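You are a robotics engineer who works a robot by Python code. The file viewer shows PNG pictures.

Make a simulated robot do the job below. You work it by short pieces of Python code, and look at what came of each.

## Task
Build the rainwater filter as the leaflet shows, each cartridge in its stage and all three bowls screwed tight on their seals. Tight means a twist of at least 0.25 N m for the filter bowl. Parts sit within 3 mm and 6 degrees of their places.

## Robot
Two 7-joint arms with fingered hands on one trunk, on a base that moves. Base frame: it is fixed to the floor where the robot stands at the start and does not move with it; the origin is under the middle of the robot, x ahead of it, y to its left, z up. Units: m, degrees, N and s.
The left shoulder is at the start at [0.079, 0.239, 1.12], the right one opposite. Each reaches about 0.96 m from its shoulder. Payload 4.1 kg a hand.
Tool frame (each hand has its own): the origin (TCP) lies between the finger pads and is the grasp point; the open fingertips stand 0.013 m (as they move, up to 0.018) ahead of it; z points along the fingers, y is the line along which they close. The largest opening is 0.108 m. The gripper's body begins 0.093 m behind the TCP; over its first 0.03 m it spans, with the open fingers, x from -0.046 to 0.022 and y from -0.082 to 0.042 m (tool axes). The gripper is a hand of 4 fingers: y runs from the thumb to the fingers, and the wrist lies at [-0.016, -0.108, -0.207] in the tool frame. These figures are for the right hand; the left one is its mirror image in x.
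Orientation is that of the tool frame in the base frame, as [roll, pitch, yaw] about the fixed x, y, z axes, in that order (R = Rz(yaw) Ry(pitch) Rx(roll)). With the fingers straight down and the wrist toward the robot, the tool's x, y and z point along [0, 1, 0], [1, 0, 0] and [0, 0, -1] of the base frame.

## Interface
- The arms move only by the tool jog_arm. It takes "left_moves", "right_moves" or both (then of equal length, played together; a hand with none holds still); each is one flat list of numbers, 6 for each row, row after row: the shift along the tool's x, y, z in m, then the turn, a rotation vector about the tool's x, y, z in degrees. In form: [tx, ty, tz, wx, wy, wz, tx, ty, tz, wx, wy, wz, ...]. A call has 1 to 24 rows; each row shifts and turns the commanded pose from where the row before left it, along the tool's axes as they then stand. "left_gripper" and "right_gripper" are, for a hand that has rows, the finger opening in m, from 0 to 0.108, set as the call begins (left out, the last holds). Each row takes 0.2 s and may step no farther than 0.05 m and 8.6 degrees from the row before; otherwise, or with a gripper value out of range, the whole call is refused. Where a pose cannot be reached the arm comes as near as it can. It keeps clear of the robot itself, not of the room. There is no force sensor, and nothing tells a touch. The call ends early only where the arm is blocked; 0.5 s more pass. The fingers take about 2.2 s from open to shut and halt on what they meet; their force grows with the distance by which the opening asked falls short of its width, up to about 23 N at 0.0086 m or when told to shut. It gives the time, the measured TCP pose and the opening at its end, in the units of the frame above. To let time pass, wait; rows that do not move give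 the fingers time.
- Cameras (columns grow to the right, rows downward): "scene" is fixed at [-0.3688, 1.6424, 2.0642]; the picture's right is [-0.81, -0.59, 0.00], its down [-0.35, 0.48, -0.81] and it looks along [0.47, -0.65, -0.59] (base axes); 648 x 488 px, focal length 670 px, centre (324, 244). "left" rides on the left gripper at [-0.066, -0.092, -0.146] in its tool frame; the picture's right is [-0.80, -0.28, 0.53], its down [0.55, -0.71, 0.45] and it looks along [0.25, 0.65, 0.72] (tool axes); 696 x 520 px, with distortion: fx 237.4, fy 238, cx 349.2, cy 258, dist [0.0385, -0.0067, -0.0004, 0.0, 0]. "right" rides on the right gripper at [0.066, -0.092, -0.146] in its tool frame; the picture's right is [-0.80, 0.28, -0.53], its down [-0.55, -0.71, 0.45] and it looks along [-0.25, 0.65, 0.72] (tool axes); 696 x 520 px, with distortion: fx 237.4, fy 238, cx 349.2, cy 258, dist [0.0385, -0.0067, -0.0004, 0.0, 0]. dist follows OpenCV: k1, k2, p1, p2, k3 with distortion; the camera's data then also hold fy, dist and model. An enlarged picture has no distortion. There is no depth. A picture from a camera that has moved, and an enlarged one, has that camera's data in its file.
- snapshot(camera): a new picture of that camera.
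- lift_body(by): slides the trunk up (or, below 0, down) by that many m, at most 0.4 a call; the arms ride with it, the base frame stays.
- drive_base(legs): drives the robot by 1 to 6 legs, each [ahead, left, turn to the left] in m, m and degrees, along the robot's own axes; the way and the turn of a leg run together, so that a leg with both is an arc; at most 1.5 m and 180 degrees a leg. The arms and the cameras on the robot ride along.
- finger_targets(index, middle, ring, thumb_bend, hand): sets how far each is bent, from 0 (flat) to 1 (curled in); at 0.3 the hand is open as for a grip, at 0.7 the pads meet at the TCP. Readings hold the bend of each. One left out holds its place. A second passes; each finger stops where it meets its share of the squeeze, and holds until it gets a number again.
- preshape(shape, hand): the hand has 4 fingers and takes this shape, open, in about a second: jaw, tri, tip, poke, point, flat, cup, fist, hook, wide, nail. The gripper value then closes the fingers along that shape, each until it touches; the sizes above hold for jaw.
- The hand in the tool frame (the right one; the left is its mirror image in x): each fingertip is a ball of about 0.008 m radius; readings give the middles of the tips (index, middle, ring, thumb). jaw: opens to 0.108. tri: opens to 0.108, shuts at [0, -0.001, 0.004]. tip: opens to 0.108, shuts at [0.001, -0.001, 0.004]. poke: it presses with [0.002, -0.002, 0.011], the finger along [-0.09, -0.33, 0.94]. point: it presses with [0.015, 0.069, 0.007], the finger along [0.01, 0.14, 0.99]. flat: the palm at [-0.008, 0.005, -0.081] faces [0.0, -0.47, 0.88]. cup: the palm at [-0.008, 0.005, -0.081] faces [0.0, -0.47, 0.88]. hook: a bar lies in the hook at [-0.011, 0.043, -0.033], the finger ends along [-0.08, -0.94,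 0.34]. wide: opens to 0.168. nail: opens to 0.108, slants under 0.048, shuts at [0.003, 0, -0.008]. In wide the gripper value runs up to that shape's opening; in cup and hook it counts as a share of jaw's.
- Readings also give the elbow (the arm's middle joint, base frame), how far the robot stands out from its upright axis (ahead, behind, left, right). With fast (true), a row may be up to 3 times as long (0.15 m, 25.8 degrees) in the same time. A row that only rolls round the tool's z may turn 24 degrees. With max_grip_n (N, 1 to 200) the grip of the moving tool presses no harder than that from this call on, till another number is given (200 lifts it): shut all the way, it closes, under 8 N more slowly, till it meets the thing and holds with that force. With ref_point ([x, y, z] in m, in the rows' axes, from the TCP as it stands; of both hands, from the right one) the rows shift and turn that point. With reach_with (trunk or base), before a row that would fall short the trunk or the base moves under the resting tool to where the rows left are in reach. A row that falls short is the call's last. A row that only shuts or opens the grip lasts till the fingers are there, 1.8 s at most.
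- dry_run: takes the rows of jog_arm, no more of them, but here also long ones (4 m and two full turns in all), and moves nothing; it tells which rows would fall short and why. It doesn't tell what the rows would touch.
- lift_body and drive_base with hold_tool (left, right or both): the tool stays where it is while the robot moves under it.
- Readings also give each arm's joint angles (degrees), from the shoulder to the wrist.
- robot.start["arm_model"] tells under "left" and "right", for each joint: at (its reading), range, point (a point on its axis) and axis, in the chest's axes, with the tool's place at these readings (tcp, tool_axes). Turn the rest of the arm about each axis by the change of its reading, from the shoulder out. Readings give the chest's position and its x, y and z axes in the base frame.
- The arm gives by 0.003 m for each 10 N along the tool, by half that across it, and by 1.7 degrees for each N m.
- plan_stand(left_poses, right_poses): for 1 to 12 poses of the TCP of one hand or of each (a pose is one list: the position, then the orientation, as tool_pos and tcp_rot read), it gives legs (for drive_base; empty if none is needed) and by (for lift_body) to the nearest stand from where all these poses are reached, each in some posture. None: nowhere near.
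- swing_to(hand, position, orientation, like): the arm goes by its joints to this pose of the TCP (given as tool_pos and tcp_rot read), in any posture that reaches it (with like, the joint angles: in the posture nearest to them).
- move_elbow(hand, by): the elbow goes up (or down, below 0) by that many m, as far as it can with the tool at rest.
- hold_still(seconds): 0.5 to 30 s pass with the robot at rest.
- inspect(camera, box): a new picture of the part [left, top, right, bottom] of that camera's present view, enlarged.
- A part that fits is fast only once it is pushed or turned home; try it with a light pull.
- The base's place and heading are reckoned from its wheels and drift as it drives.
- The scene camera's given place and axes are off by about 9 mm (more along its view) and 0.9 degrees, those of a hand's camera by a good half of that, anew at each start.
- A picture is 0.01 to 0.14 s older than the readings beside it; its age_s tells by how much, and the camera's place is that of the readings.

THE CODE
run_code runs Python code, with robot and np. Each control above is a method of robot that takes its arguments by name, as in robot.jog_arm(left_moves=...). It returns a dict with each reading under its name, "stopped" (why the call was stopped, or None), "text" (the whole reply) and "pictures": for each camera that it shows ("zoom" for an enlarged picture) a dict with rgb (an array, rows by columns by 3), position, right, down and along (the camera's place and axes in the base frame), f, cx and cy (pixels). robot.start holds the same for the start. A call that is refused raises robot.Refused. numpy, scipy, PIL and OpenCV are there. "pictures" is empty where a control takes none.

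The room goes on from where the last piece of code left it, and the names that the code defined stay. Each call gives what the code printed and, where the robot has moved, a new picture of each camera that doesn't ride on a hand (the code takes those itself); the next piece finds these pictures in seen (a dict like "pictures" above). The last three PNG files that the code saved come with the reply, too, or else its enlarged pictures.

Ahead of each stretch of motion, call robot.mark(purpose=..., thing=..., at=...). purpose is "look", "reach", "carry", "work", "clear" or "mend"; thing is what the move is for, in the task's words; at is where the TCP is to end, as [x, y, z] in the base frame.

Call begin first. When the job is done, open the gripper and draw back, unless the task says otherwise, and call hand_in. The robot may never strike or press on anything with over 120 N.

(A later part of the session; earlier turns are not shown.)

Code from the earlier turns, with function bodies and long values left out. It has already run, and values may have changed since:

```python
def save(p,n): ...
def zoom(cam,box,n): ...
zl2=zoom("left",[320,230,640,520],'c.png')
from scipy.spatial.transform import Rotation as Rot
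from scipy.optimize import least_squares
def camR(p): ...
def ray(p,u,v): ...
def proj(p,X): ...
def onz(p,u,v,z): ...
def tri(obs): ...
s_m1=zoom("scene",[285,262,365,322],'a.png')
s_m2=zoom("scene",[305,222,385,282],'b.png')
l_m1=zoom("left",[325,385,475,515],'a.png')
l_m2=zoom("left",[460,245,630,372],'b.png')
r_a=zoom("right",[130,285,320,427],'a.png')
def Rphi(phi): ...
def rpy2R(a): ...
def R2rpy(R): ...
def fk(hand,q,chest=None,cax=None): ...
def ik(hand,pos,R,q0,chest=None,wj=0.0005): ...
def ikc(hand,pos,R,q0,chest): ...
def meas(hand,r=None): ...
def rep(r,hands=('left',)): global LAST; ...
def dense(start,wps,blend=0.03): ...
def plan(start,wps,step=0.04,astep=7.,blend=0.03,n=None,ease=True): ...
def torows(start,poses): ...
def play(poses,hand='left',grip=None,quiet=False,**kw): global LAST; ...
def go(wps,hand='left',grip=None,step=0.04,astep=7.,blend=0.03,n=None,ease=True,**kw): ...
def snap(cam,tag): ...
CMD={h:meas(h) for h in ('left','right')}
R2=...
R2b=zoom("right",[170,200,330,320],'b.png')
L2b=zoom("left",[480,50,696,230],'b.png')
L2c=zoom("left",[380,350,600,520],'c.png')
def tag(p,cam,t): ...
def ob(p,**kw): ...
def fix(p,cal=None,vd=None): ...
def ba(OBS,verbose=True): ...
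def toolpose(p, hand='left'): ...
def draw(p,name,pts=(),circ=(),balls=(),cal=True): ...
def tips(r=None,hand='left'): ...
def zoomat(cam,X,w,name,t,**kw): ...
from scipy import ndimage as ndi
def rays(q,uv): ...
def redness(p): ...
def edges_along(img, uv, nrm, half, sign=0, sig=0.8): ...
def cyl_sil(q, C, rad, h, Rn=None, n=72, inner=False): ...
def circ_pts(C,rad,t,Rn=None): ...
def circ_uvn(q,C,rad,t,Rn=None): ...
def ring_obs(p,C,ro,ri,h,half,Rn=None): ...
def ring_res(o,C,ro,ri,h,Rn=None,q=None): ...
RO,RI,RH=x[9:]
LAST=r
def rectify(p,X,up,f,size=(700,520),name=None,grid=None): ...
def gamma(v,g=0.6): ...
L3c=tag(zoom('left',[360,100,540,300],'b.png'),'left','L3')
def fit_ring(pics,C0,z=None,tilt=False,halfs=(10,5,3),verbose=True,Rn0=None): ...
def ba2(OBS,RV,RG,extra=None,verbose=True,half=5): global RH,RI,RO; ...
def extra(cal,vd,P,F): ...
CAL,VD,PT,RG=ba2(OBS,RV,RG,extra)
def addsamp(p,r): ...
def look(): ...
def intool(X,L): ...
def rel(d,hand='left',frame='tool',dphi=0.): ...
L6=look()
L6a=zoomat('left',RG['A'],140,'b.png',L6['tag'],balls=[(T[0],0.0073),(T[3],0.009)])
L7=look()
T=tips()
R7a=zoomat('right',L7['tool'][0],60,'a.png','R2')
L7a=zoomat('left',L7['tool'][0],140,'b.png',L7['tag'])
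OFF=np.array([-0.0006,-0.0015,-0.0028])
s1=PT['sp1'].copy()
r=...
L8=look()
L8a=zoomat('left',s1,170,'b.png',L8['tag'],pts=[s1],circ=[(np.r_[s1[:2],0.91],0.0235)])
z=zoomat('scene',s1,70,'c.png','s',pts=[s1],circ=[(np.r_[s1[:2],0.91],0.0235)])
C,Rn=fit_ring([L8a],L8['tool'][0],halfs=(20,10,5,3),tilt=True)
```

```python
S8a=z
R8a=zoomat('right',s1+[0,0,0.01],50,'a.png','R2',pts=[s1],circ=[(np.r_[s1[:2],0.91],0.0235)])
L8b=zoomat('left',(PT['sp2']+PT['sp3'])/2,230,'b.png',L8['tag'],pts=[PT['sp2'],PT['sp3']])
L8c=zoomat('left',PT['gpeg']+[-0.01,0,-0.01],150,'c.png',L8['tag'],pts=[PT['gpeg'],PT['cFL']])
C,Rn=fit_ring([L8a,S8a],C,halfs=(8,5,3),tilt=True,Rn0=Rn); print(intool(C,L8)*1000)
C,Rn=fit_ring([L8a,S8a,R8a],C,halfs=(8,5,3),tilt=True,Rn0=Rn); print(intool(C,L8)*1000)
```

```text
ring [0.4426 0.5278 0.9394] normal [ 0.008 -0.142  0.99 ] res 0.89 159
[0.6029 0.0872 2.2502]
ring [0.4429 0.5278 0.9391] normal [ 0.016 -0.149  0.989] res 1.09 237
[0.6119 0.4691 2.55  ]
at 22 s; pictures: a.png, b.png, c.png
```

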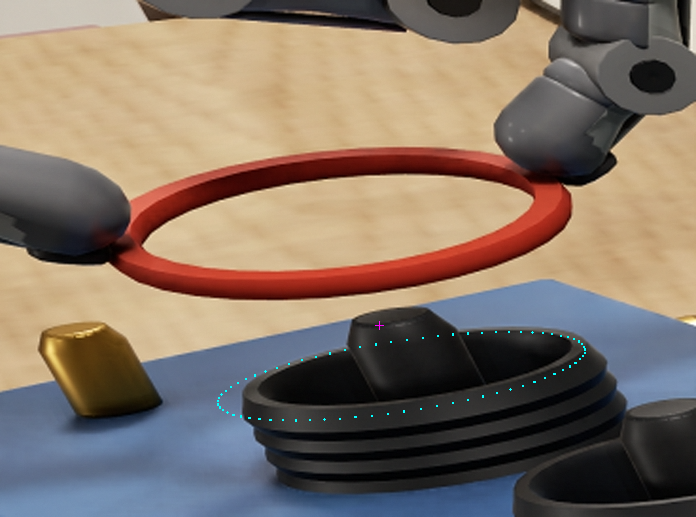

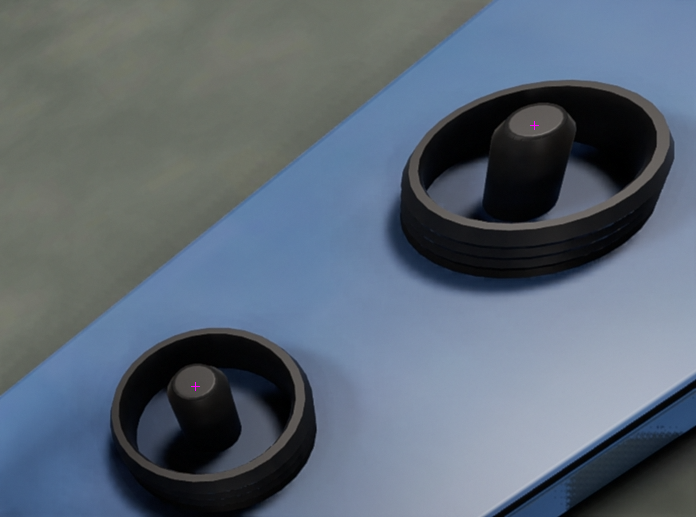

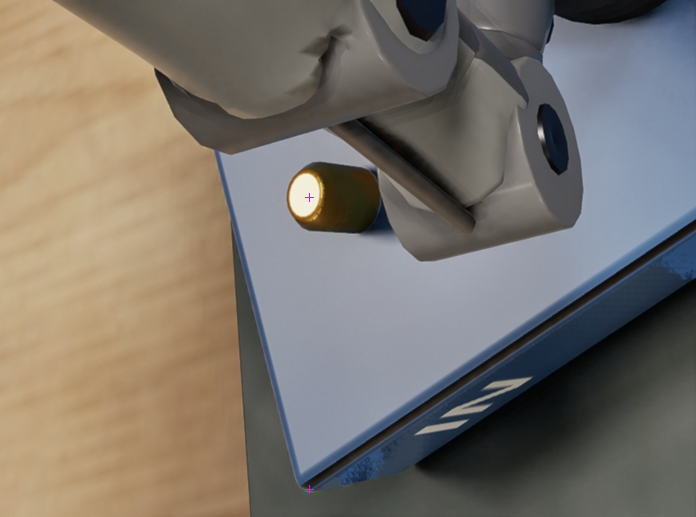

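```python
def fit_circ(pics,C0,rad,chan=lambda p:np.asarray(p['rgb'])[...,0].astype(float),sign=1,halfs=(6,4,2),fixr=False,z=None,gmin=1.0,mask=None,verbose=True,sel=None):
    x=np.r_[C0,rad]; t=np.linspace(0,2*np.pi,90,endpoint=False)
    for half in halfs:
        O=[]
        for p in pics:
            q=fix(p); tt=t if sel is None else t[sel(q,x[:3],x[3],t)]
            uv,nr=circ_uvn(q,x[:3],x[3],tt); e,ok,g=edges_along(chan(p),uv,nr,half,sign=sign); ok&=g>gmin
            if mask is not None:
                m=mask(p); ii=np.clip(e.astype(int),0,[m.shape[1]-1,m.shape[0]-1]); ok&=m[ii[:,1],ii[:,0]]
            O.append((q,tt[ok],e[ok]))
        def res(x):
            out=[]
            for q,tt,e in O:
                if len(tt): uv,nr=circ_uvn(q,x[:3],x[3],tt); out.append(((e-uv)*nr).sum(1))
            return np.concatenate(out+[[(x[3]-rad)*(1e5 if fixr else 1),0 if z is None else (x[2]-z)*1e5]])
        s=least_squares(res,x,loss='cauchy',f_scale=0.7,x_scale=0.001); x=s.x
    if verbose: print('circ',np.round(x,4),'res',round(np.median(np.abs(s.fun)),2),[len(o[1]) for o in O])
    return x
nored=lambda p:~ndi.binary_dilation(redness(p)>0.2,iterations=5)
n1=fit_circ([L8a,S8a,l_m1,s_m1],np.r_[s1[:2],0.909],0.0205,mask=nored)
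n2=fit_circ([L8b,zl2,s_m2],np.r_[PT['sp2'][:2],0.909],0.0205,mask=nored)
n3=fit_circ([L8b,l_m2,s_m2,L2c],np.r_[PT['sp3'][:2],0.909],0.0205,mask=nored)
fit_circ([L8a,S8a],n1[:3],n1[3],mask=nored)
fit_circ([L8a],n1[:3],n1[3],mask=nored,fixr=True)
draw(L8b,'a.png',circ=[(n[:3],n[3]) for n in (n2,n3)]+[(n[:3]-[0,0,0.002],0.0235) for n in (n2,n3)]+[(np.r_[n[:2],0.893],0.0235) for n in (n2,n3)])
draw(S8a,'b.png',circ=[(n1[:3],n1[3]),(C,RO,Rn)])
print(R8a['position'],R2['position'],R8a['along'],R2['along'])
```

```text
circ [0.4417 0.525  0.9101 0.0201] res 0.21 [18, 71, 85, 80]
circ [0.4683 0.4389 0.9098 0.0201] res 0.14 [31, 90, 87]
circ [0.495  0.353  0.91   0.0201] res 0.3 [27, 90, 87, 90]
circ [0.4413 0.5254 0.9105 0.0201] res 0.19 [28, 71]
circ [0.442  0.5247 0.9116 0.0201] res 0.22 [64]
[ 0.4569 -0.4361  1.177 ] [ 0.4564 -0.4362  1.1768] [ 0.6883  0.5442 -0.4796] [ 0.6871  0.5455 -0.4799]
at 22 s; pictures: a.png, b.png
```

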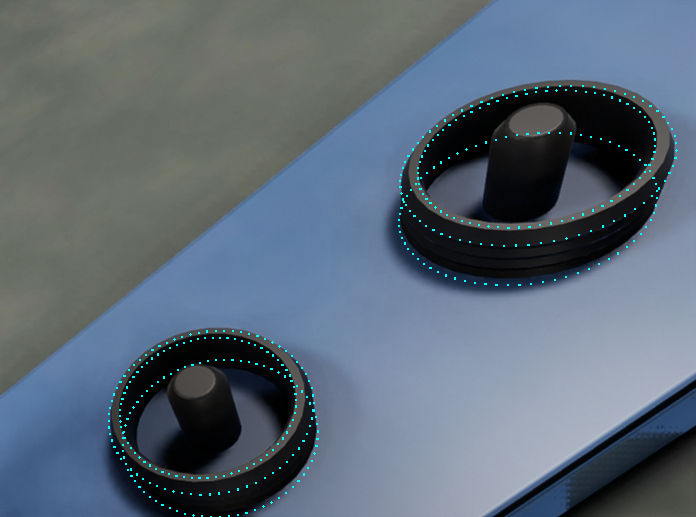

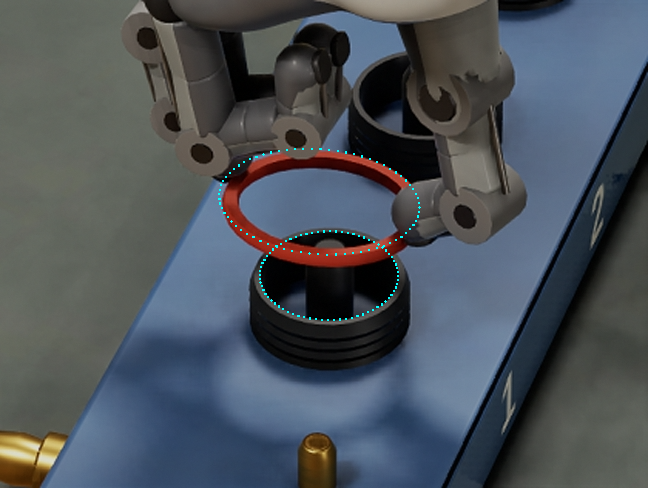

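```python
NK={1:np.array([0.4416,0.5251,0.910]),2:np.array([0.4683,0.4389,0.910]),3:np.array([0.4950,0.3529,0.910])}
def move_obj(C,Cnew,dR=np.eye(3),L=None):
    # new commanded pose that takes a held point C to Cnew with the turn dR
    p,R=CMD['left']; P=L['tool'][0]
    Pn=np.array(Cnew)+dR@(P-C); return (p+(Pn-P),dR@R)
def level(n,frac=1.):
    n=np.array(n)/np.linalg.norm(n); a=np.cross(n,[0,0,1]); s=np.linalg.norm(a)
    return Rot.from_rotvec(a/max(s,1e-9)*np.arcsin(s)*frac).as_matrix()
C,Rn=fit_ring([L8a,S8a],C,halfs=(5,3),tilt=True,Rn0=Rn)
r=go([move_obj(C,np.r_[NK[1][:2],0.917],level(Rn[:,2],0.9),L8)],step=0.008,astep=3)
L9=look()
L9a=zoomat('left',NK[1],140,'a.png',L9['tag'],circ=[(NK[1],0.0201)])
S9a=zoomat('scene',NK[1],60,'b.png','s',circ=[(NK[1],0.0201)])
C,Rn=fit_ring([L9a,S9a],np.r_[NK[1][:2],0.917],halfs=(12,6,3),tilt=True); print(intool(C,L9)*1000)
n=fit_circ([L9a,S9a],NK[1],0.0201,mask=nored,fixr=True); print((C-n[:3])*1000)
R9a=zoomat('right',NK[1],50,'c.png','R2')
```

```text
ring [0.4429 0.5279 0.9389] normal [ 0.011 -0.161  0.987] res 0.99 170
t=23.6 left pos [0.4413 0.5235 0.9203] rot [-179.3, 8.4, 99.9] w 0.0506 | err mm [ 0.4 -0.4 -0.7] deg [-0.04 -0.19 -0.14] | q [-20.3, 56.9, -4.9, 113.2, 38.4, -44.7, 35.1] stopped None
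L9 tool [0.4409 0.523  0.9201] off mm [ 0.  -0.9 -0.9] deg [-0.07 -0.21 -0.11] diff [0.8 1.  0.4]
ring [0.4408 0.5231 0.9179] normal [-0.005 -0.022  1.   ] res 1.04 178
[ 0.4379 -0.0554  2.1819]
circ [0.4423 0.5247 0.9099 0.0201] res 0.41 [54, 45]
[-1.5424 -1.5613  7.9765]
at 24 s; pictures: scene, a.png, b.png, c.png
```

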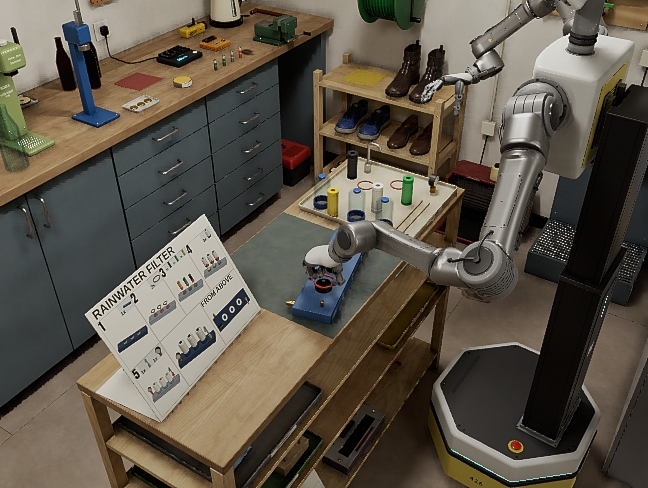

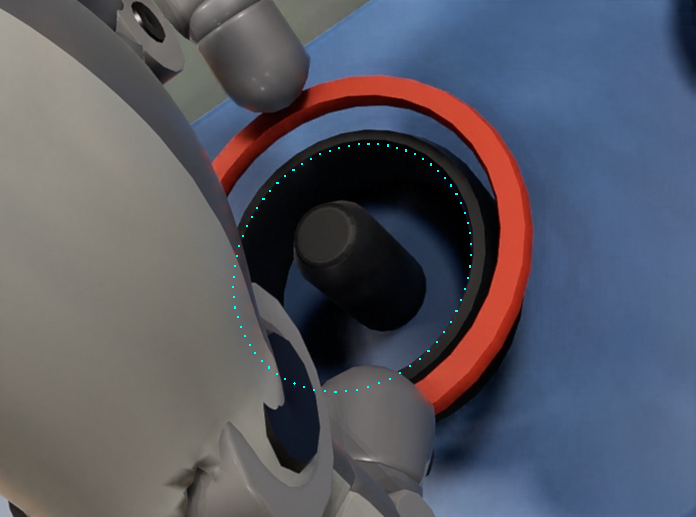

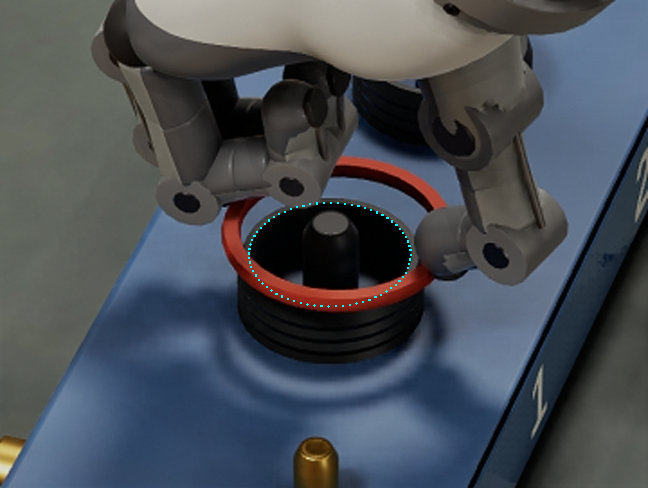

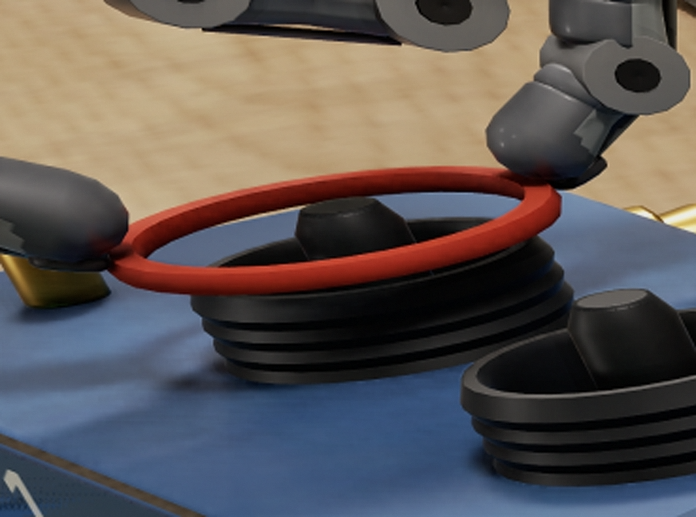

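```python
p,R=CMD['left']; d=np.array([0.0012,0.0017,0])
r=go([(p+d+[0,0,-0.002],R),(p+d+[0,0,-0.019],R)],step=0.004,blend=0.001)
print(LAST['left_fingertips'])
L10=look()
L10a=zoomat('left',NK[1],140,'a.png',L10['tag'],circ=[(NK[1],0.0201)])
S10a=zoomat('scene',NK[1],60,'b.png','s',circ=[(NK[1],0.0201)])
C,Rn=fit_ring([L10a,S10a],np.r_[NK[1][:2],0.899],halfs=(12,6,3),tilt=True); print(intool(C,L10)*1000)
R9a=zoomat('right',NK[1],50,'c.png','R2')
```

```text
t=25.5 left pos [0.442  0.5237 0.8999] rot [-179.4, 8.4, 100.0] w 0.0506 | err mm [-0.1 -1.9 -2.1] deg [-0.02 -0.28 -0.02] | q [-19.1, 55.2, -6.5, 110.4, 37.4, -43.1, 33.8] stopped None
[[-0.0001, 0.0311, -0.0047], [0.0089, -0.0027, -0.0623], [0.0271, -0.0062, -0.0693], [0.0026, -0.0314, -0.0068]]
L10 tool [0.4419 0.5239 0.8996] off mm [-0.2 -1.7 -2.3] deg [-0.03 -0.25 -0.06] diff [ 0.3 -0.5  0.5]
ring [0.4417 0.524  0.8978] normal [-0.008  0.009  1.   ] res 0.98 130
[ 0.3513 -0.1639  1.826 ]
at 25 s; pictures: scene, a.png, b.png, c.png
```

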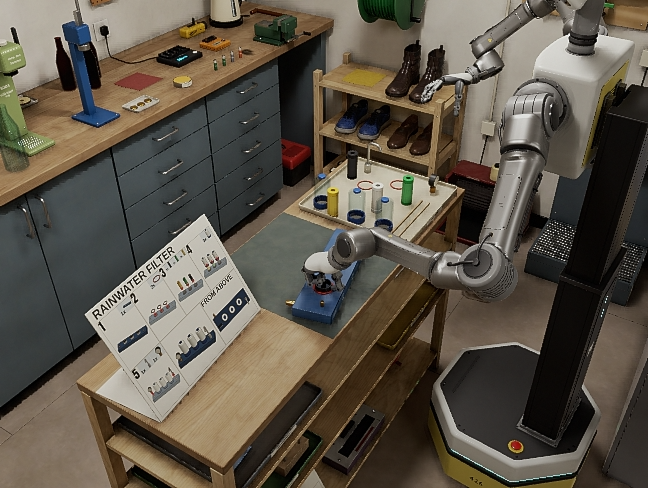

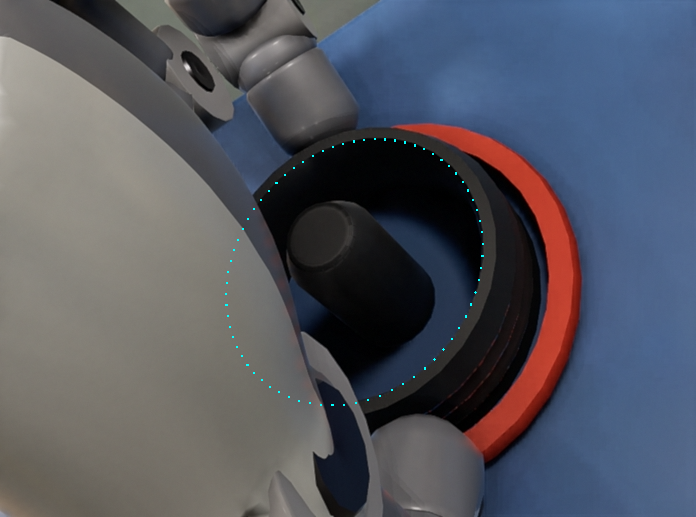

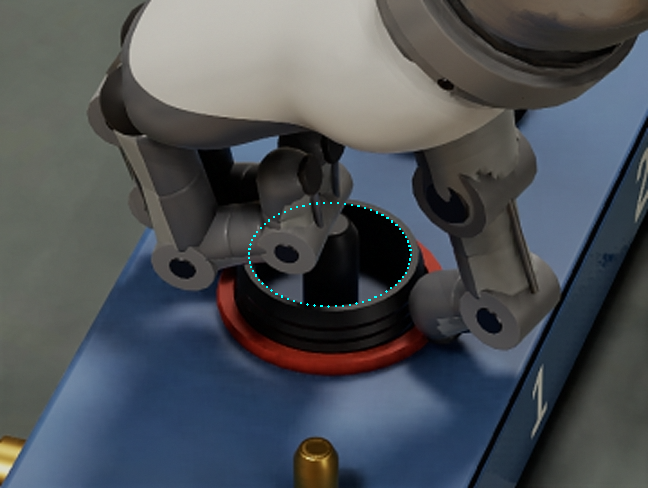

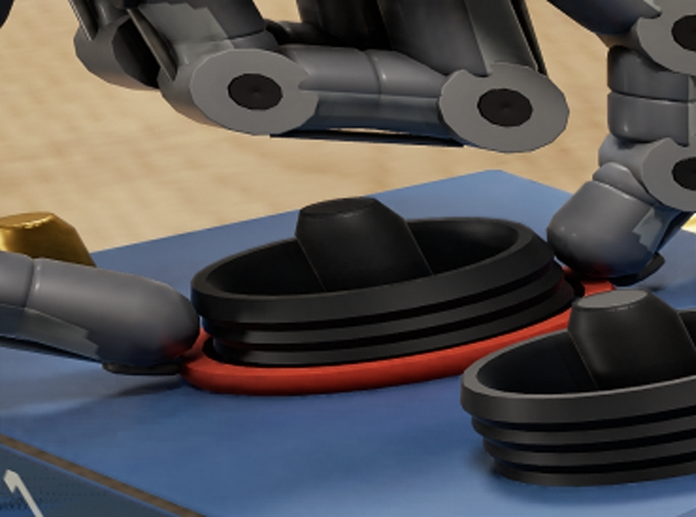

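```python
print('tap base top',tri([(fix(L2b),308,213),(fix(R2b),552,346),(fix(r_a),578,254),(fix(L3c),457,106)]))
print('spout end',tri([(fix(L2b),456,104),(fix(R2b),457,270),(fix(r_a),588,358)]))
print('arch',tri([(fix(L2b),385,55),(fix(R2b),515,202),(fix(r_a),640,280)]))
for phi in (25,35,45):
  for k in 'BC':
    ps=plan(CMD['left'],[((0.445,0.52,1.02),Rphi(10)),(np.r_[RG[k][:2],1.02],Rphi(phi)),(np.r_[RG[k][:2],0.87],Rphi(phi))],step=0.3,astep=20,ease=False,n=8)
    d=robot.dry_run(left_moves=torows(CMD['left'],ps)); print(k,phi,d['text'].split('\n')[0])
```

```text
tap base top (array([ 0.708 , -0.1078,  0.8981]), [0.2, 0.6, 0.9, 0.5])
spout end (array([ 0.6602, -0.1107,  0.9595]), [0.3, 0.5, 0.2])
arch (array([ 0.6883, -0.1111,  0.9792]), [1.6, 3.0, 1.9])
B 25 every row is in reach
C 25 every row is in reach
B 35 every row is in reach
C 35 every row is in reach
B 45 every row is in reach
C 45 every row is in reach
at 25 s; pictures: scene
```

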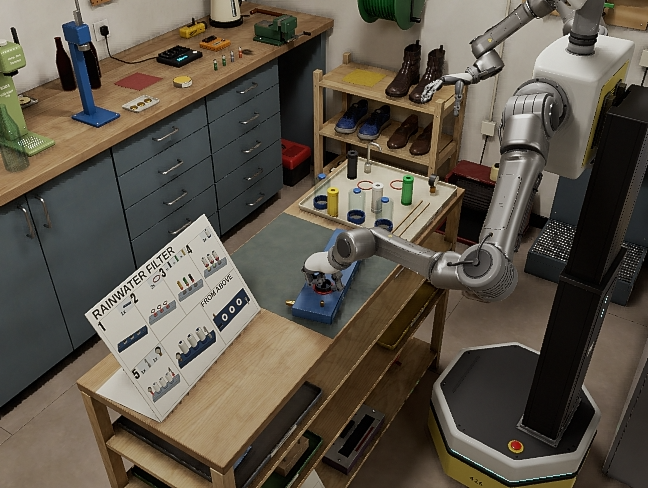

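```python
robot.mark(purpose="clear",thing="first seal ring",at=[0.442,0.524,0.95])
r=go([rel([0,0,0.0003],frame='base')],n=1,grip=0.055,quiet=True)
robot.mark(purpose="reach",thing="second seal ring",at=[0.6627,-0.0253,0.868])
p,R=CMD['left']; Rg=Rphi(35); tg=np.r_[RG['B'][:2],0.880]-OFF
r=go([(p+[0,0,0.03],R),((0.45,0.50,1.025),Rphi(12)),(np.r_[tg[:2],1.025]+[-0.005,0.005,0],Rg),(tg,Rg)],blend=[0.015,0.05,0.04])
print(LAST['left_fingertips'])
L=look(); T=tips()
La=zoomat('left',RG['B'],140,'a.png',L['tag'],balls=[(T[0],0.0073),(T[3],0.0085)],circ=[(RG['B'],RO)])
C,_=fit_ring([La],RG['B'],halfs=(16,8,3)); print(intool(C,L)*1000)
C2,_=fit_ring([La],RG['B'],z=0.8676,halfs=(16,8,3)); print(intool(C2,L)*1000)
Sa=zoomat('scene',NK[1],60,'b.png','s'); fit_ring([Sa],np.r_[NK[1][:2],0.8965],z=0.8965)
Ra=zoomat('right',RG['B']+[0,0,0.03],110,'c.png','R2')
```

```text
t=31.8 left pos [ 0.6632 -0.0246  0.8798] rot [-180.0, -0.1, 124.8] w 0.0554 | err mm [-0.1 -0.8 -3. ] deg [ 0.08  0.06 -0.2 ] | q [41.0, -1.2, -55.7, 62.1, -3.7, -87.9, 96.0] stopped None
[[0.0006, 0.0346, -0.0041], [0.0088, -0.0039, -0.0512], [0.0268, -0.0064, -0.0601], [0.0025, -0.0347, -0.0049]]
L11 tool [ 0.6632 -0.0249  0.8802] off mm [-0.1 -1.1 -2.6] deg [ 0.05  0.05 -0.25] diff [-0.   0.5 -0.8]
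ring [ 0.6625 -0.0248  0.8687] normal [0. 0. 1.] res 0.46 99
[ 0.4289 -0.5343 11.5037]
ring [ 0.6629 -0.0243  0.8676] normal [0. 0. 1.] res 0.52 100
[ 0.6568  0.0884 12.5985]
ring [0.4422 0.523  0.8965] normal [0. 0. 1.] res 1.2 99
at 32 s; pictures: scene, a.png, b.png, c.png
```

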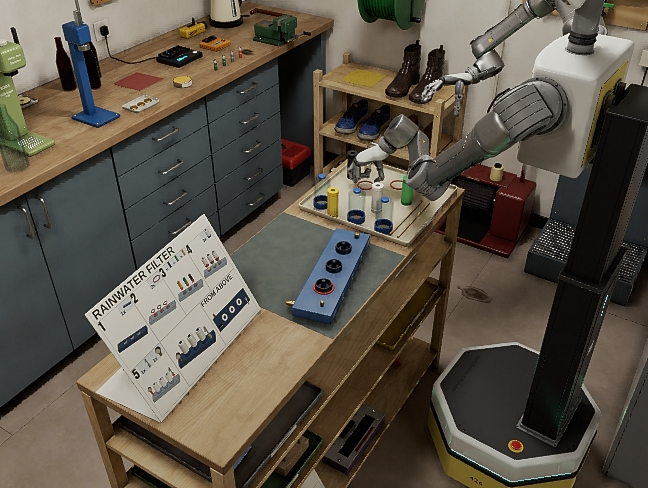

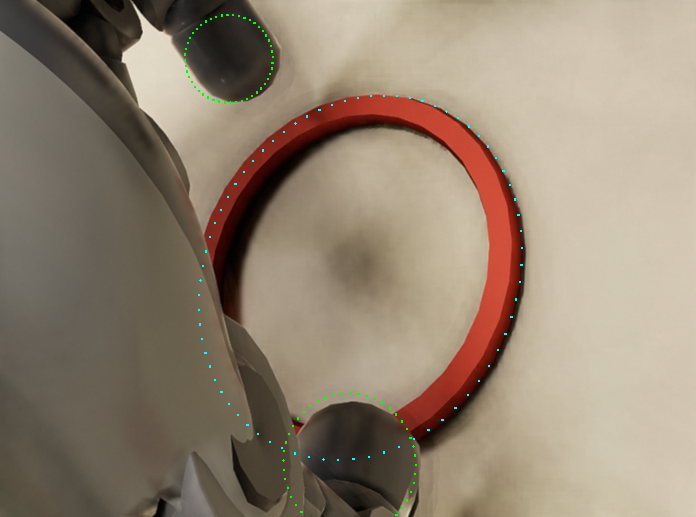

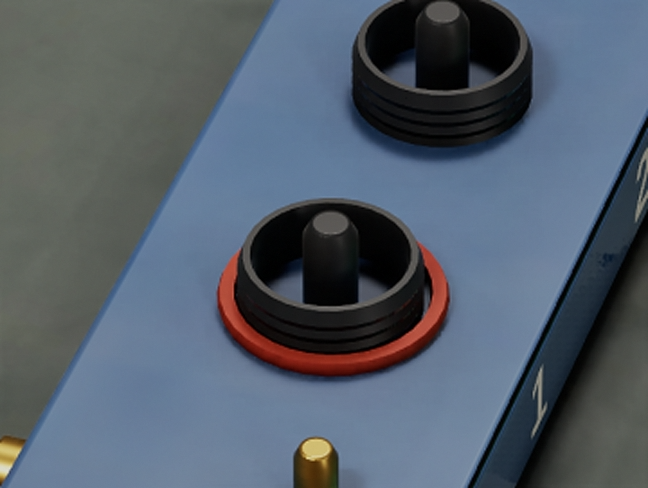

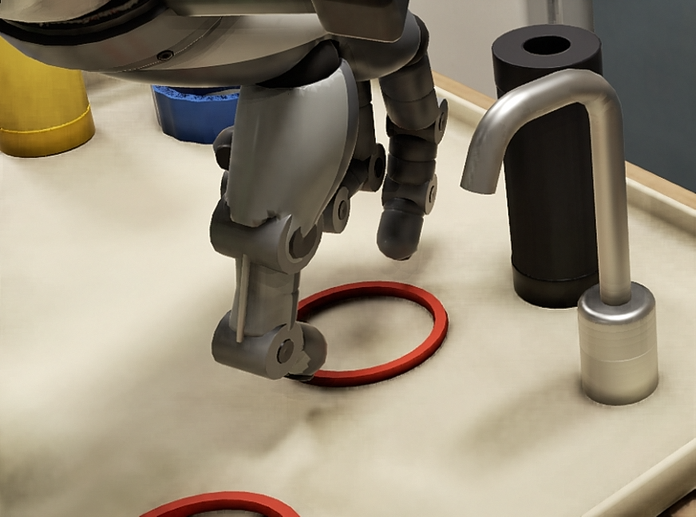

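```python
r=go([rel([-0.0007,-0.0005,0.0117])],step=0.008)
print(LAST['left_fingertips'])
L=look(); La=zoomat('left',RG['B'],140,'a.png',L['tag']); C,_=fit_ring([La],RG['B'],halfs=(16,8,3)); c=intool(C,L); print(c*1000)
dz=float(np.clip(c[2]+0.0006,0.0003,0.002))
r=go([rel([0,0,dz])],n=1,grip=0.0,max_grip_n=5); print(LAST['left_fingertips'])
robot.mark(purpose="carry",thing="second seal ring",at=[0.4683,0.4389,0.90])
r=go([rel([0,0,0.024],frame='base')],step=0.008,ease=False)
L=look(); print(LAST['left_fingertips'])
Ra=zoomat('right',L['tool'][0],60,'b.png','R2')
La=zoomat('left',L['tool'][0],140,'a.png',L['tag'])
C,Rn=fit_ring([La,Ra],L['tool'][0],halfs=(20,10,5,3),tilt=True); print(intool(C,L)*1000,L['tool'][1].T@Rn[:,2])
```

```text
t=32.7 left pos [ 0.6639 -0.0252  0.8707] rot [179.8, -0.1, 124.7] w 0.0555 | err mm [ 0.6 -0.6 -0.4] deg [ 0.2  -0.11 -0.3 ] | q [42.3, -0.2, -59.4, 61.1, -0.6, -86.8, 98.9] stopped None
[[0.0006, 0.0346, -0.0041], [0.0088, -0.0039, -0.0512], [0.0268, -0.0064, -0.0601], [0.0025, -0.0347, -0.0049]]
L12 tool [ 0.6634 -0.0253  0.8701] off mm [ 0.2 -0.6 -1. ] deg [ 0.15 -0.12 -0.28] diff [0.9 0.1 1.2]
ring [ 0.6629 -0.0252  0.8682] normal [0. 0. 1.] res 0.44 93
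[ 0.3339 -0.4046  1.9414]
t=33.4 left pos [ 0.6633 -0.026   0.8658] rot [180.0, -0.2, 124.8] w 0.0506 | err mm [ 0.  -1.4 -3.3] deg [ 0.16  0.11 -0.2 ] | q [42.3, -0.3, -59.4, 60.6, -0.6, -86.4, 99.0] stopped None
[[-0.0002, 0.0321, -0.0067], [0.0088, -0.0039, -0.0512], [0.0268, -0.0064, -0.0601], [0.0023, -0.0338, -0.0086]]
t=34.4 left pos [ 0.6625 -0.0244  0.889 ] rot [180.0, -0.2, 124.8] w 0.0464 | err mm [-0.8  0.2 -4.1] deg [ 0.16  0.11 -0.2 ] | q [42.3, 0.6, -57.9, 64.9, -0.8, -90.0, 97.4] stopped None
L13 tool [ 0.6626 -0.0247  0.89  ] off mm [-0.7 -0.1 -3.1] deg [ 0.13  0.07 -0.2 ] diff [-0.2  0.6 -2. ]
[[-0.0009, 0.0302, -0.0073], [0.0088, -0.0036, -0.0613], [0.0273, -0.0064, -0.0689], [0.0021, -0.032, -0.0081]]
ring [ 0.6611 -0.027   0.8904] normal [ 0.01  -0.019  1.   ] res 0.75 184
[-1.0096 -2.5101 -0.4068] [-0.0187 -0.0019 -0.9998]
at 34 s; pictures: scene, b.png, a.png
```

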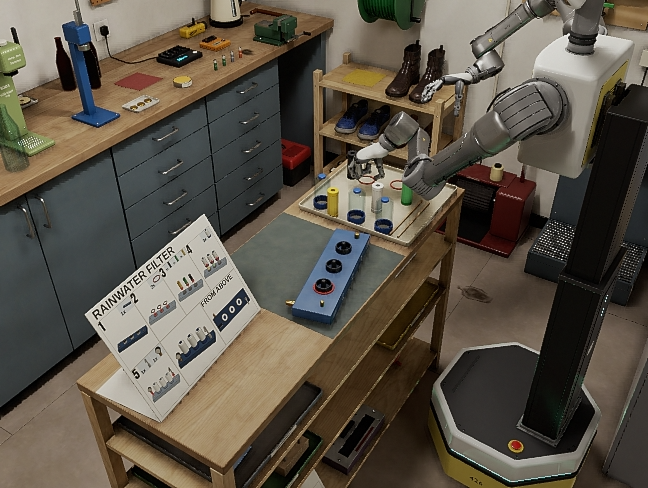

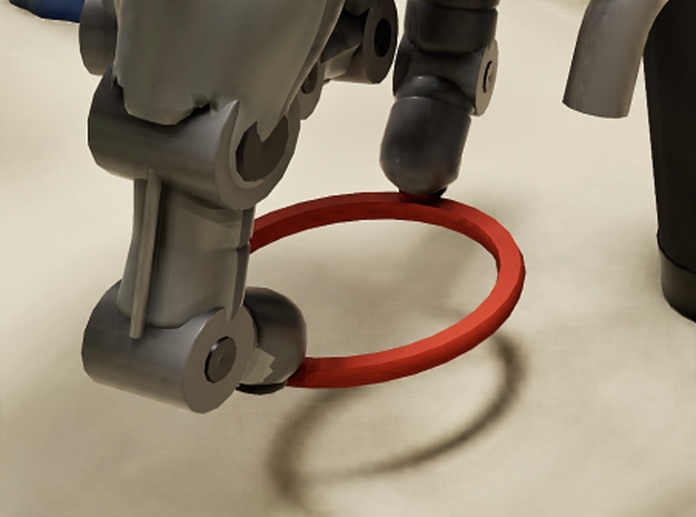

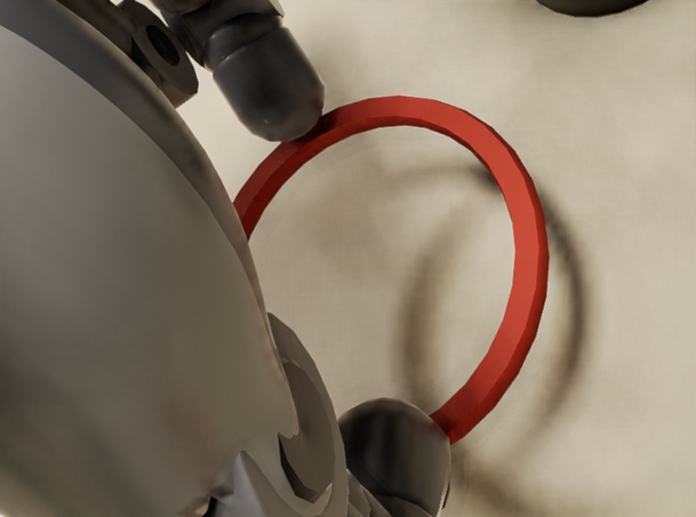

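```python
OFFM=np.array([0.0,-0.0005,-0.0015])
def ring_over(k,ct,phi=15):
    p,R=CMD['left']; Rg=Rphi(phi); tg=np.r_[NK[k][:2],0.924]-Rg@ct-OFFM
    r=go([(np.r_[p[:2]+[-0.003,0.004],1.02],R),(np.r_[tg[:2]+[0.012,-0.025],1.02],Rg),(tg,Rg)],blend=[0.04,0.06],step=0.04)
    return ring_check(k,tg+OFFM+Rg@ct)
def ring_check(k,C0):
    L=look()
    La=zoomat('left',NK[k],150,'a.png',L['tag'],circ=[(NK[k],0.0201)])
    Sa=zoomat('scene',NK[k],60,'b.png','s',circ=[(NK[k],0.0201)])
    C,Rn=fit_ring([La,Sa],C0,halfs=(20,12,6,3),tilt=True); print('in tool',intool(C,L)*1000)
    n=fit_circ([La,Sa],NK[k],0.0201,mask=nored,fixr=True); print('ring-neck',(C-n[:3])*1000,(C-NK[k])*1000)
    draw(La,'a.png',circ=[(n[:3],0.0201),(C,RO,Rn)]); draw(Sa,'b.png',circ=[(n[:3],0.0201),(C,RO,Rn)])
    return L,C,Rn,n[:3]
L,C,Rn,n=ring_over(2,np.array([-0.0005,-0.0015,0]))
```

```text
t=38.7 left pos [0.4685 0.4408 0.9227] rot [-180.0, -0.2, 105.1] w 0.0286 | err mm [-1.1  0.5 -2.8] deg [0.19 0.05 0.1 ] | q [-9.7, 56.0, -23.1, 119.8, 12.4, -60.4, 60.3] stopped None
L14 tool [0.469  0.4406 0.923 ] off mm [-0.6  0.3 -2.5] deg [0.19 0.06 0.09] diff [-1.   0.4 -0.6]
ring [0.4691 0.4379 0.9239] normal [0.048 0.076 0.996] res 0.96 24
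in tool [-2.666  -0.6405 -0.9615]
circ [0.4678 0.4397 0.9108 0.0201] res 0.25 [30, 46]
ring-neck [ 1.2462 -1.8176 13.1634] [ 0.7836 -1.0237 13.9379]
at 40 s; pictures: scene, a.png, b.png
```

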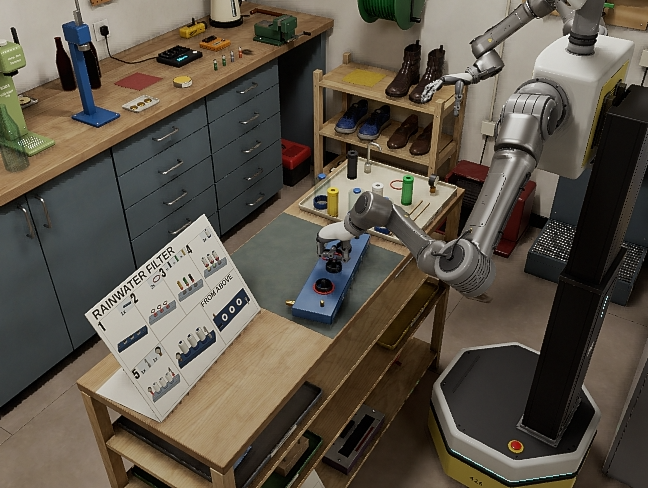

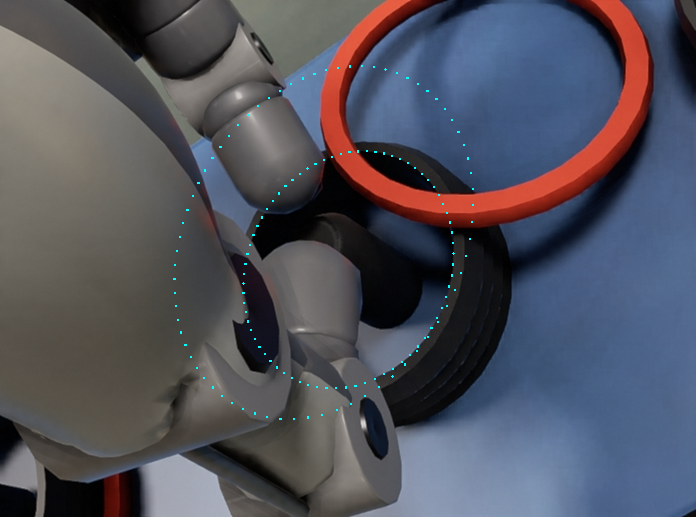

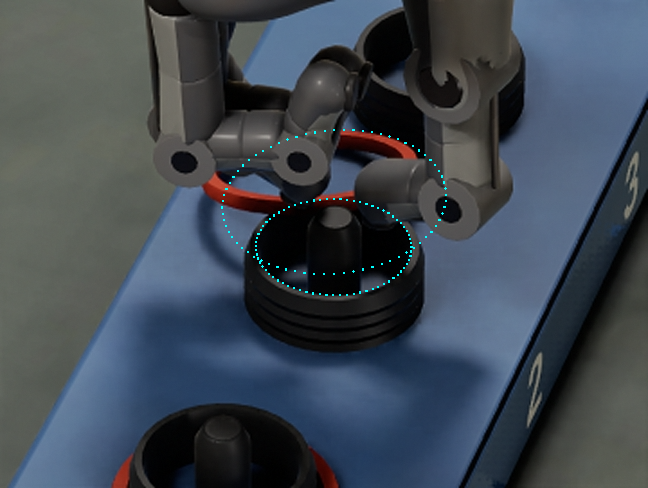

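```python
g=np.array([0.490,0.408,0.905])
La=zoomat('left',g,170,'a.png',L['tag'])
Sa=zoomat('scene',g,60,'b.png','s')
Ra=zoomat('right',g,60,'c.png','R2')
print(robot.hold_still.__doc__ if hasattr(robot.hold_still,'__doc__') else '')
```

```text
None
at 40 s; pictures: a.png, b.png, c.png
```

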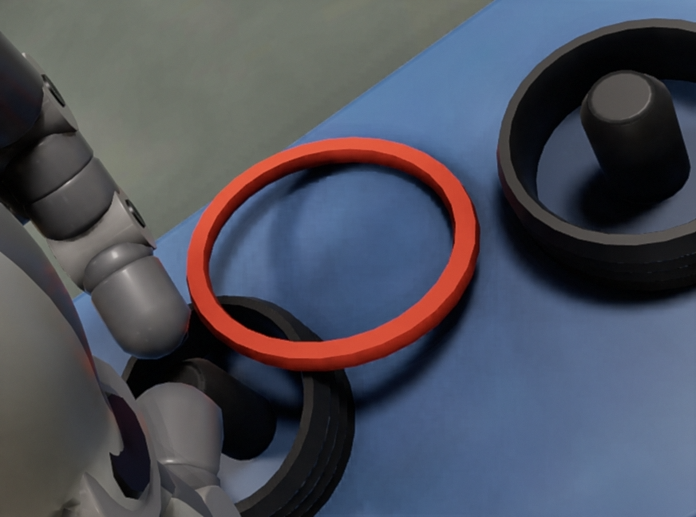

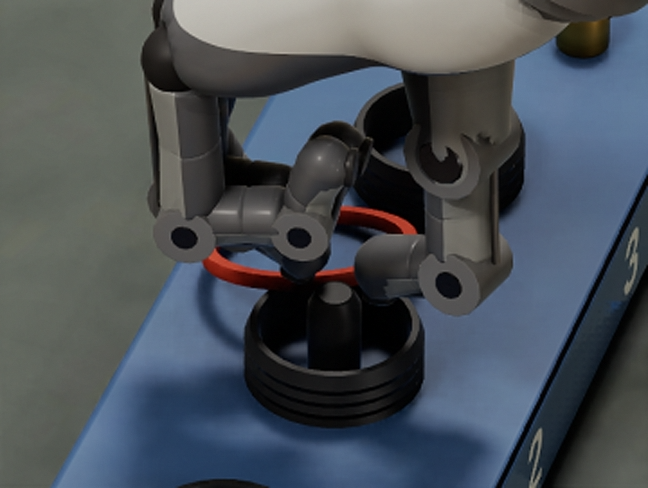

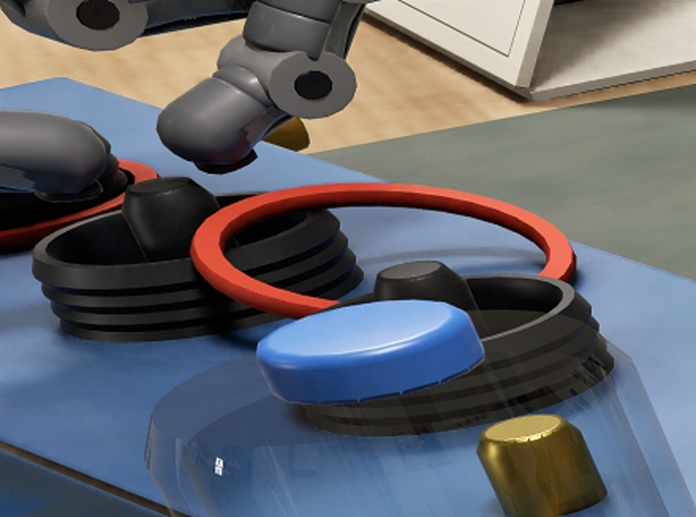

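```python
def redpts(p,th=0.3):
    m=(redness(p)>th)&(np.asarray(p['rgb'])[...,0]>50); m=ndi.binary_erosion(m,iterations=3); v,u=np.nonzero(m); k=np.random.default_rng(0).choice(len(u),min(400,len(u)),replace=False); return np.c_[u[k],v[k]]+.5
def torus_init(pics,C0,n0,masks=None):
    D=[(fix(p),redpts(p)) for p in pics]
    if masks: D=[(q,uv[m(uv)]) for (q,uv),m in zip(D,masks)]
    D=[(q['position'],rays(q,uv)) for q,uv in D]; t=np.linspace(0,2*np.pi,240)
    def RN(x): return level([x[3],x[4],1]).T
    def res(x):
        P=circ_pts(x[:3],(RO+RI)/2,t,RN(x)); out=[]
        for o,d in D:
            v=P-o; dist=np.linalg.norm(np.cross(d[:,None,:],v[None]),axis=2); out.append(dist.min(1)*1000)
        return np.concatenate(out)
    s=least_squares(res,np.r_[C0,n0[0]/n0[2],n0[1]/n0[2]],loss='cauchy',f_scale=2,x_scale=[.001]*3+[.03]*2); print('torus',np.round(s.x,4),np.median(s.fun))
    return s.x[:3]+RN(s.x)[:,2]*RH/2,RN(s.x)
C,Rn=torus_init([La,Sa,Ra],g,[0.1,-0.25,1],masks=[lambda uv:uv[:,0]>0,lambda uv:uv[:,1]<400,lambda uv:uv[:,0]>180])
C,Rn=fit_ring([La,Sa],C,halfs=(8,5,3),tilt=True,Rn0=Rn)
C1,Rn1=fit_ring([La],C,halfs=(8,5,3),tilt=True,Rn0=Rn)
draw(La,'a.png',circ=[(C,RO,Rn),(C,RI,Rn),(NK[2],.0201),(NK[3],.0201)]);draw(Ra,'b.png',circ=[(C,RO,Rn),(NK[2],.0201)])
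P=circ_pts(C,RO,np.linspace(0,2*np.pi,73),Rn); print(P[P[:,2].argmin()],P[P[:,2].argmax()],np.degrees(np.arccos(Rn[2,2])))
```

```text
torus [ 0.4956  0.4118  0.9065  0.2403 -0.2217] 0.8143130411030348
ring [0.4953 0.4117 0.9077] normal [ 0.233 -0.225  0.946] res 1.22 207
ring [0.4957 0.4119 0.907 ] normal [ 0.229 -0.238  0.944] res 1.17 147
[0.5146 0.3925 0.8983] [0.476 0.431 0.917] 18.91059046074703
at 40 s; pictures: a.png, b.png
```

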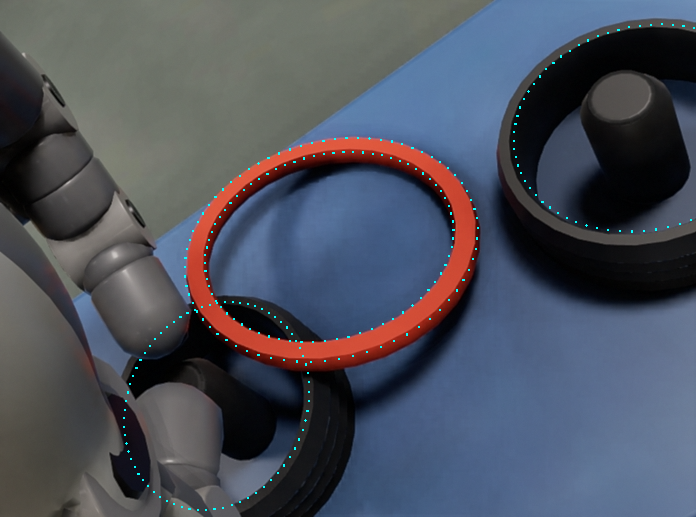

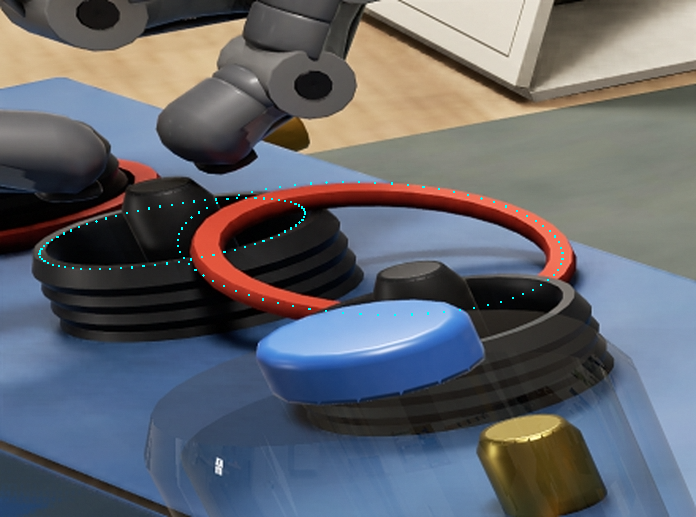

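```python
Cr=(C+C1)/2; nr_=(Rn[:,2]+Rn1[:,2]); nr_/=np.linalg.norm(nr_); Cm=Cr-nr_*0.0015
zt=-nr_; yt=np.cross([0,0,1],nr_); yt/=np.linalg.norm(yt); xt=np.cross(yt,zt); Rt=np.stack([xt,yt,zt],1); print(Rt,Cm)
pre=Cm-Rt@np.array([0,0,0.003+0.022])-OFFM
p,R=CMD['left']
ps=plan((p,R),[(p+[0,0,0.03],R),(pre,Rt),(Cm-OFFM,Rt)],step=0.3,astep=15,ease=False,n=6)
d=robot.dry_run(left_moves=torows(CMD['left'],ps)); print(d['text'])
if d['text'].startswith('every row'):
    robot.mark(purpose="mend",thing="second seal ring, slipped onto the neck's rim",at=[float(x) for x in Cm])
    go([(p+[0.003,-0.003,0.03],R)],step=0.02,grip=0.04)
    LAST=robot.preshape(shape="tri",hand="left"); print(LAST['left_fingertips'])
    go([(pre,Rt)],grip=0.068,n=6); print(LAST['left_fingertips'])
    L=look(); T=tips()
    La=zoomat('left',Cr,170,'a.png',L['tag'],balls=[(T[0],0.0073),(T[1],0.0073),(T[3],0.0085)],circ=[(Cr,RO,Rn)])
    Sa=zoomat('scene',Cr+[0,0,0.01],70,'b.png','s',balls=[(T[0],0.0073),(T[1],0.0073),(T[3],0.0085)])
    Ra=zoomat('right',Cr+[0,0,0.015],80,'c.png','R2')
    C,Rn=fit_ring([La,Sa],Cr,halfs=(10,5,3),tilt=True,Rn0=Rn); print(intool(C,L)*1000,L['tool'][1].T@Rn[:,2])
```

```text
[[-0.6674  0.708  -0.231 ]
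 [ 0.669   0.7062  0.2316]
 [ 0.3271 -0.     -0.945 ]] [0.4951 0.4121 0.9059]
every row is in reach
left fingertips at the last pose, as now bent (base frame): [[0.505, 0.414, 0.911], [0.498, 0.403, 0.957], [0.486, 0.411, 0.971], [0.489, 0.4, 0.914]]
t=40.6 left pos [0.4721 0.4363 0.954 ] rot [179.9, -0.2, 105.1] w 0.039 | err mm [-0.5 -1.  -1.5] deg [ 0.22 -0.04  0.1 ] | q [-8.9, 58.9, -21.9, 123.9, 15.1, -63.8, 61.5] stopped None
[[-0.0084, 0.0597, 0.0037], [0.0107, 0.058, 0.0055], [0.0272, -0.0067, -0.06], [0.0063, -0.0601, 0.0016]]
t=43.4 left pos [0.5014 0.4064 0.9303] rot [179.9, -19.1, 134.7] w 0.0677 | err mm [ 0.5 -0.5 -0.8] deg [ 0.07 -0.06 -0.26] | q [11.6, 40.5, -36.1, 110.6, -0.4, -106.5, 75.2] stopped None
[[-0.0104, 0.0408, 0.0045], [0.0093, 0.0418, 0.0037], [0.0272, -0.0067, -0.06], [0.0037, -0.0408, 0.0032]]
L15 tool [0.5016 0.4066 0.9304] off mm [ 0.7 -0.2 -0.6] deg [ 0.09 -0.11 -0.21] diff [-0.4 -0.4 -0.3]
ring [0.4966 0.4124 0.907 ] normal [ 0.23  -0.243  0.943] res 0.8 228
[-0.4663  0.4328 24.6147] [-0.0076 -0.005  -1.    ]
at 43 s; pictures: scene, a.png, b.png, c.png
```

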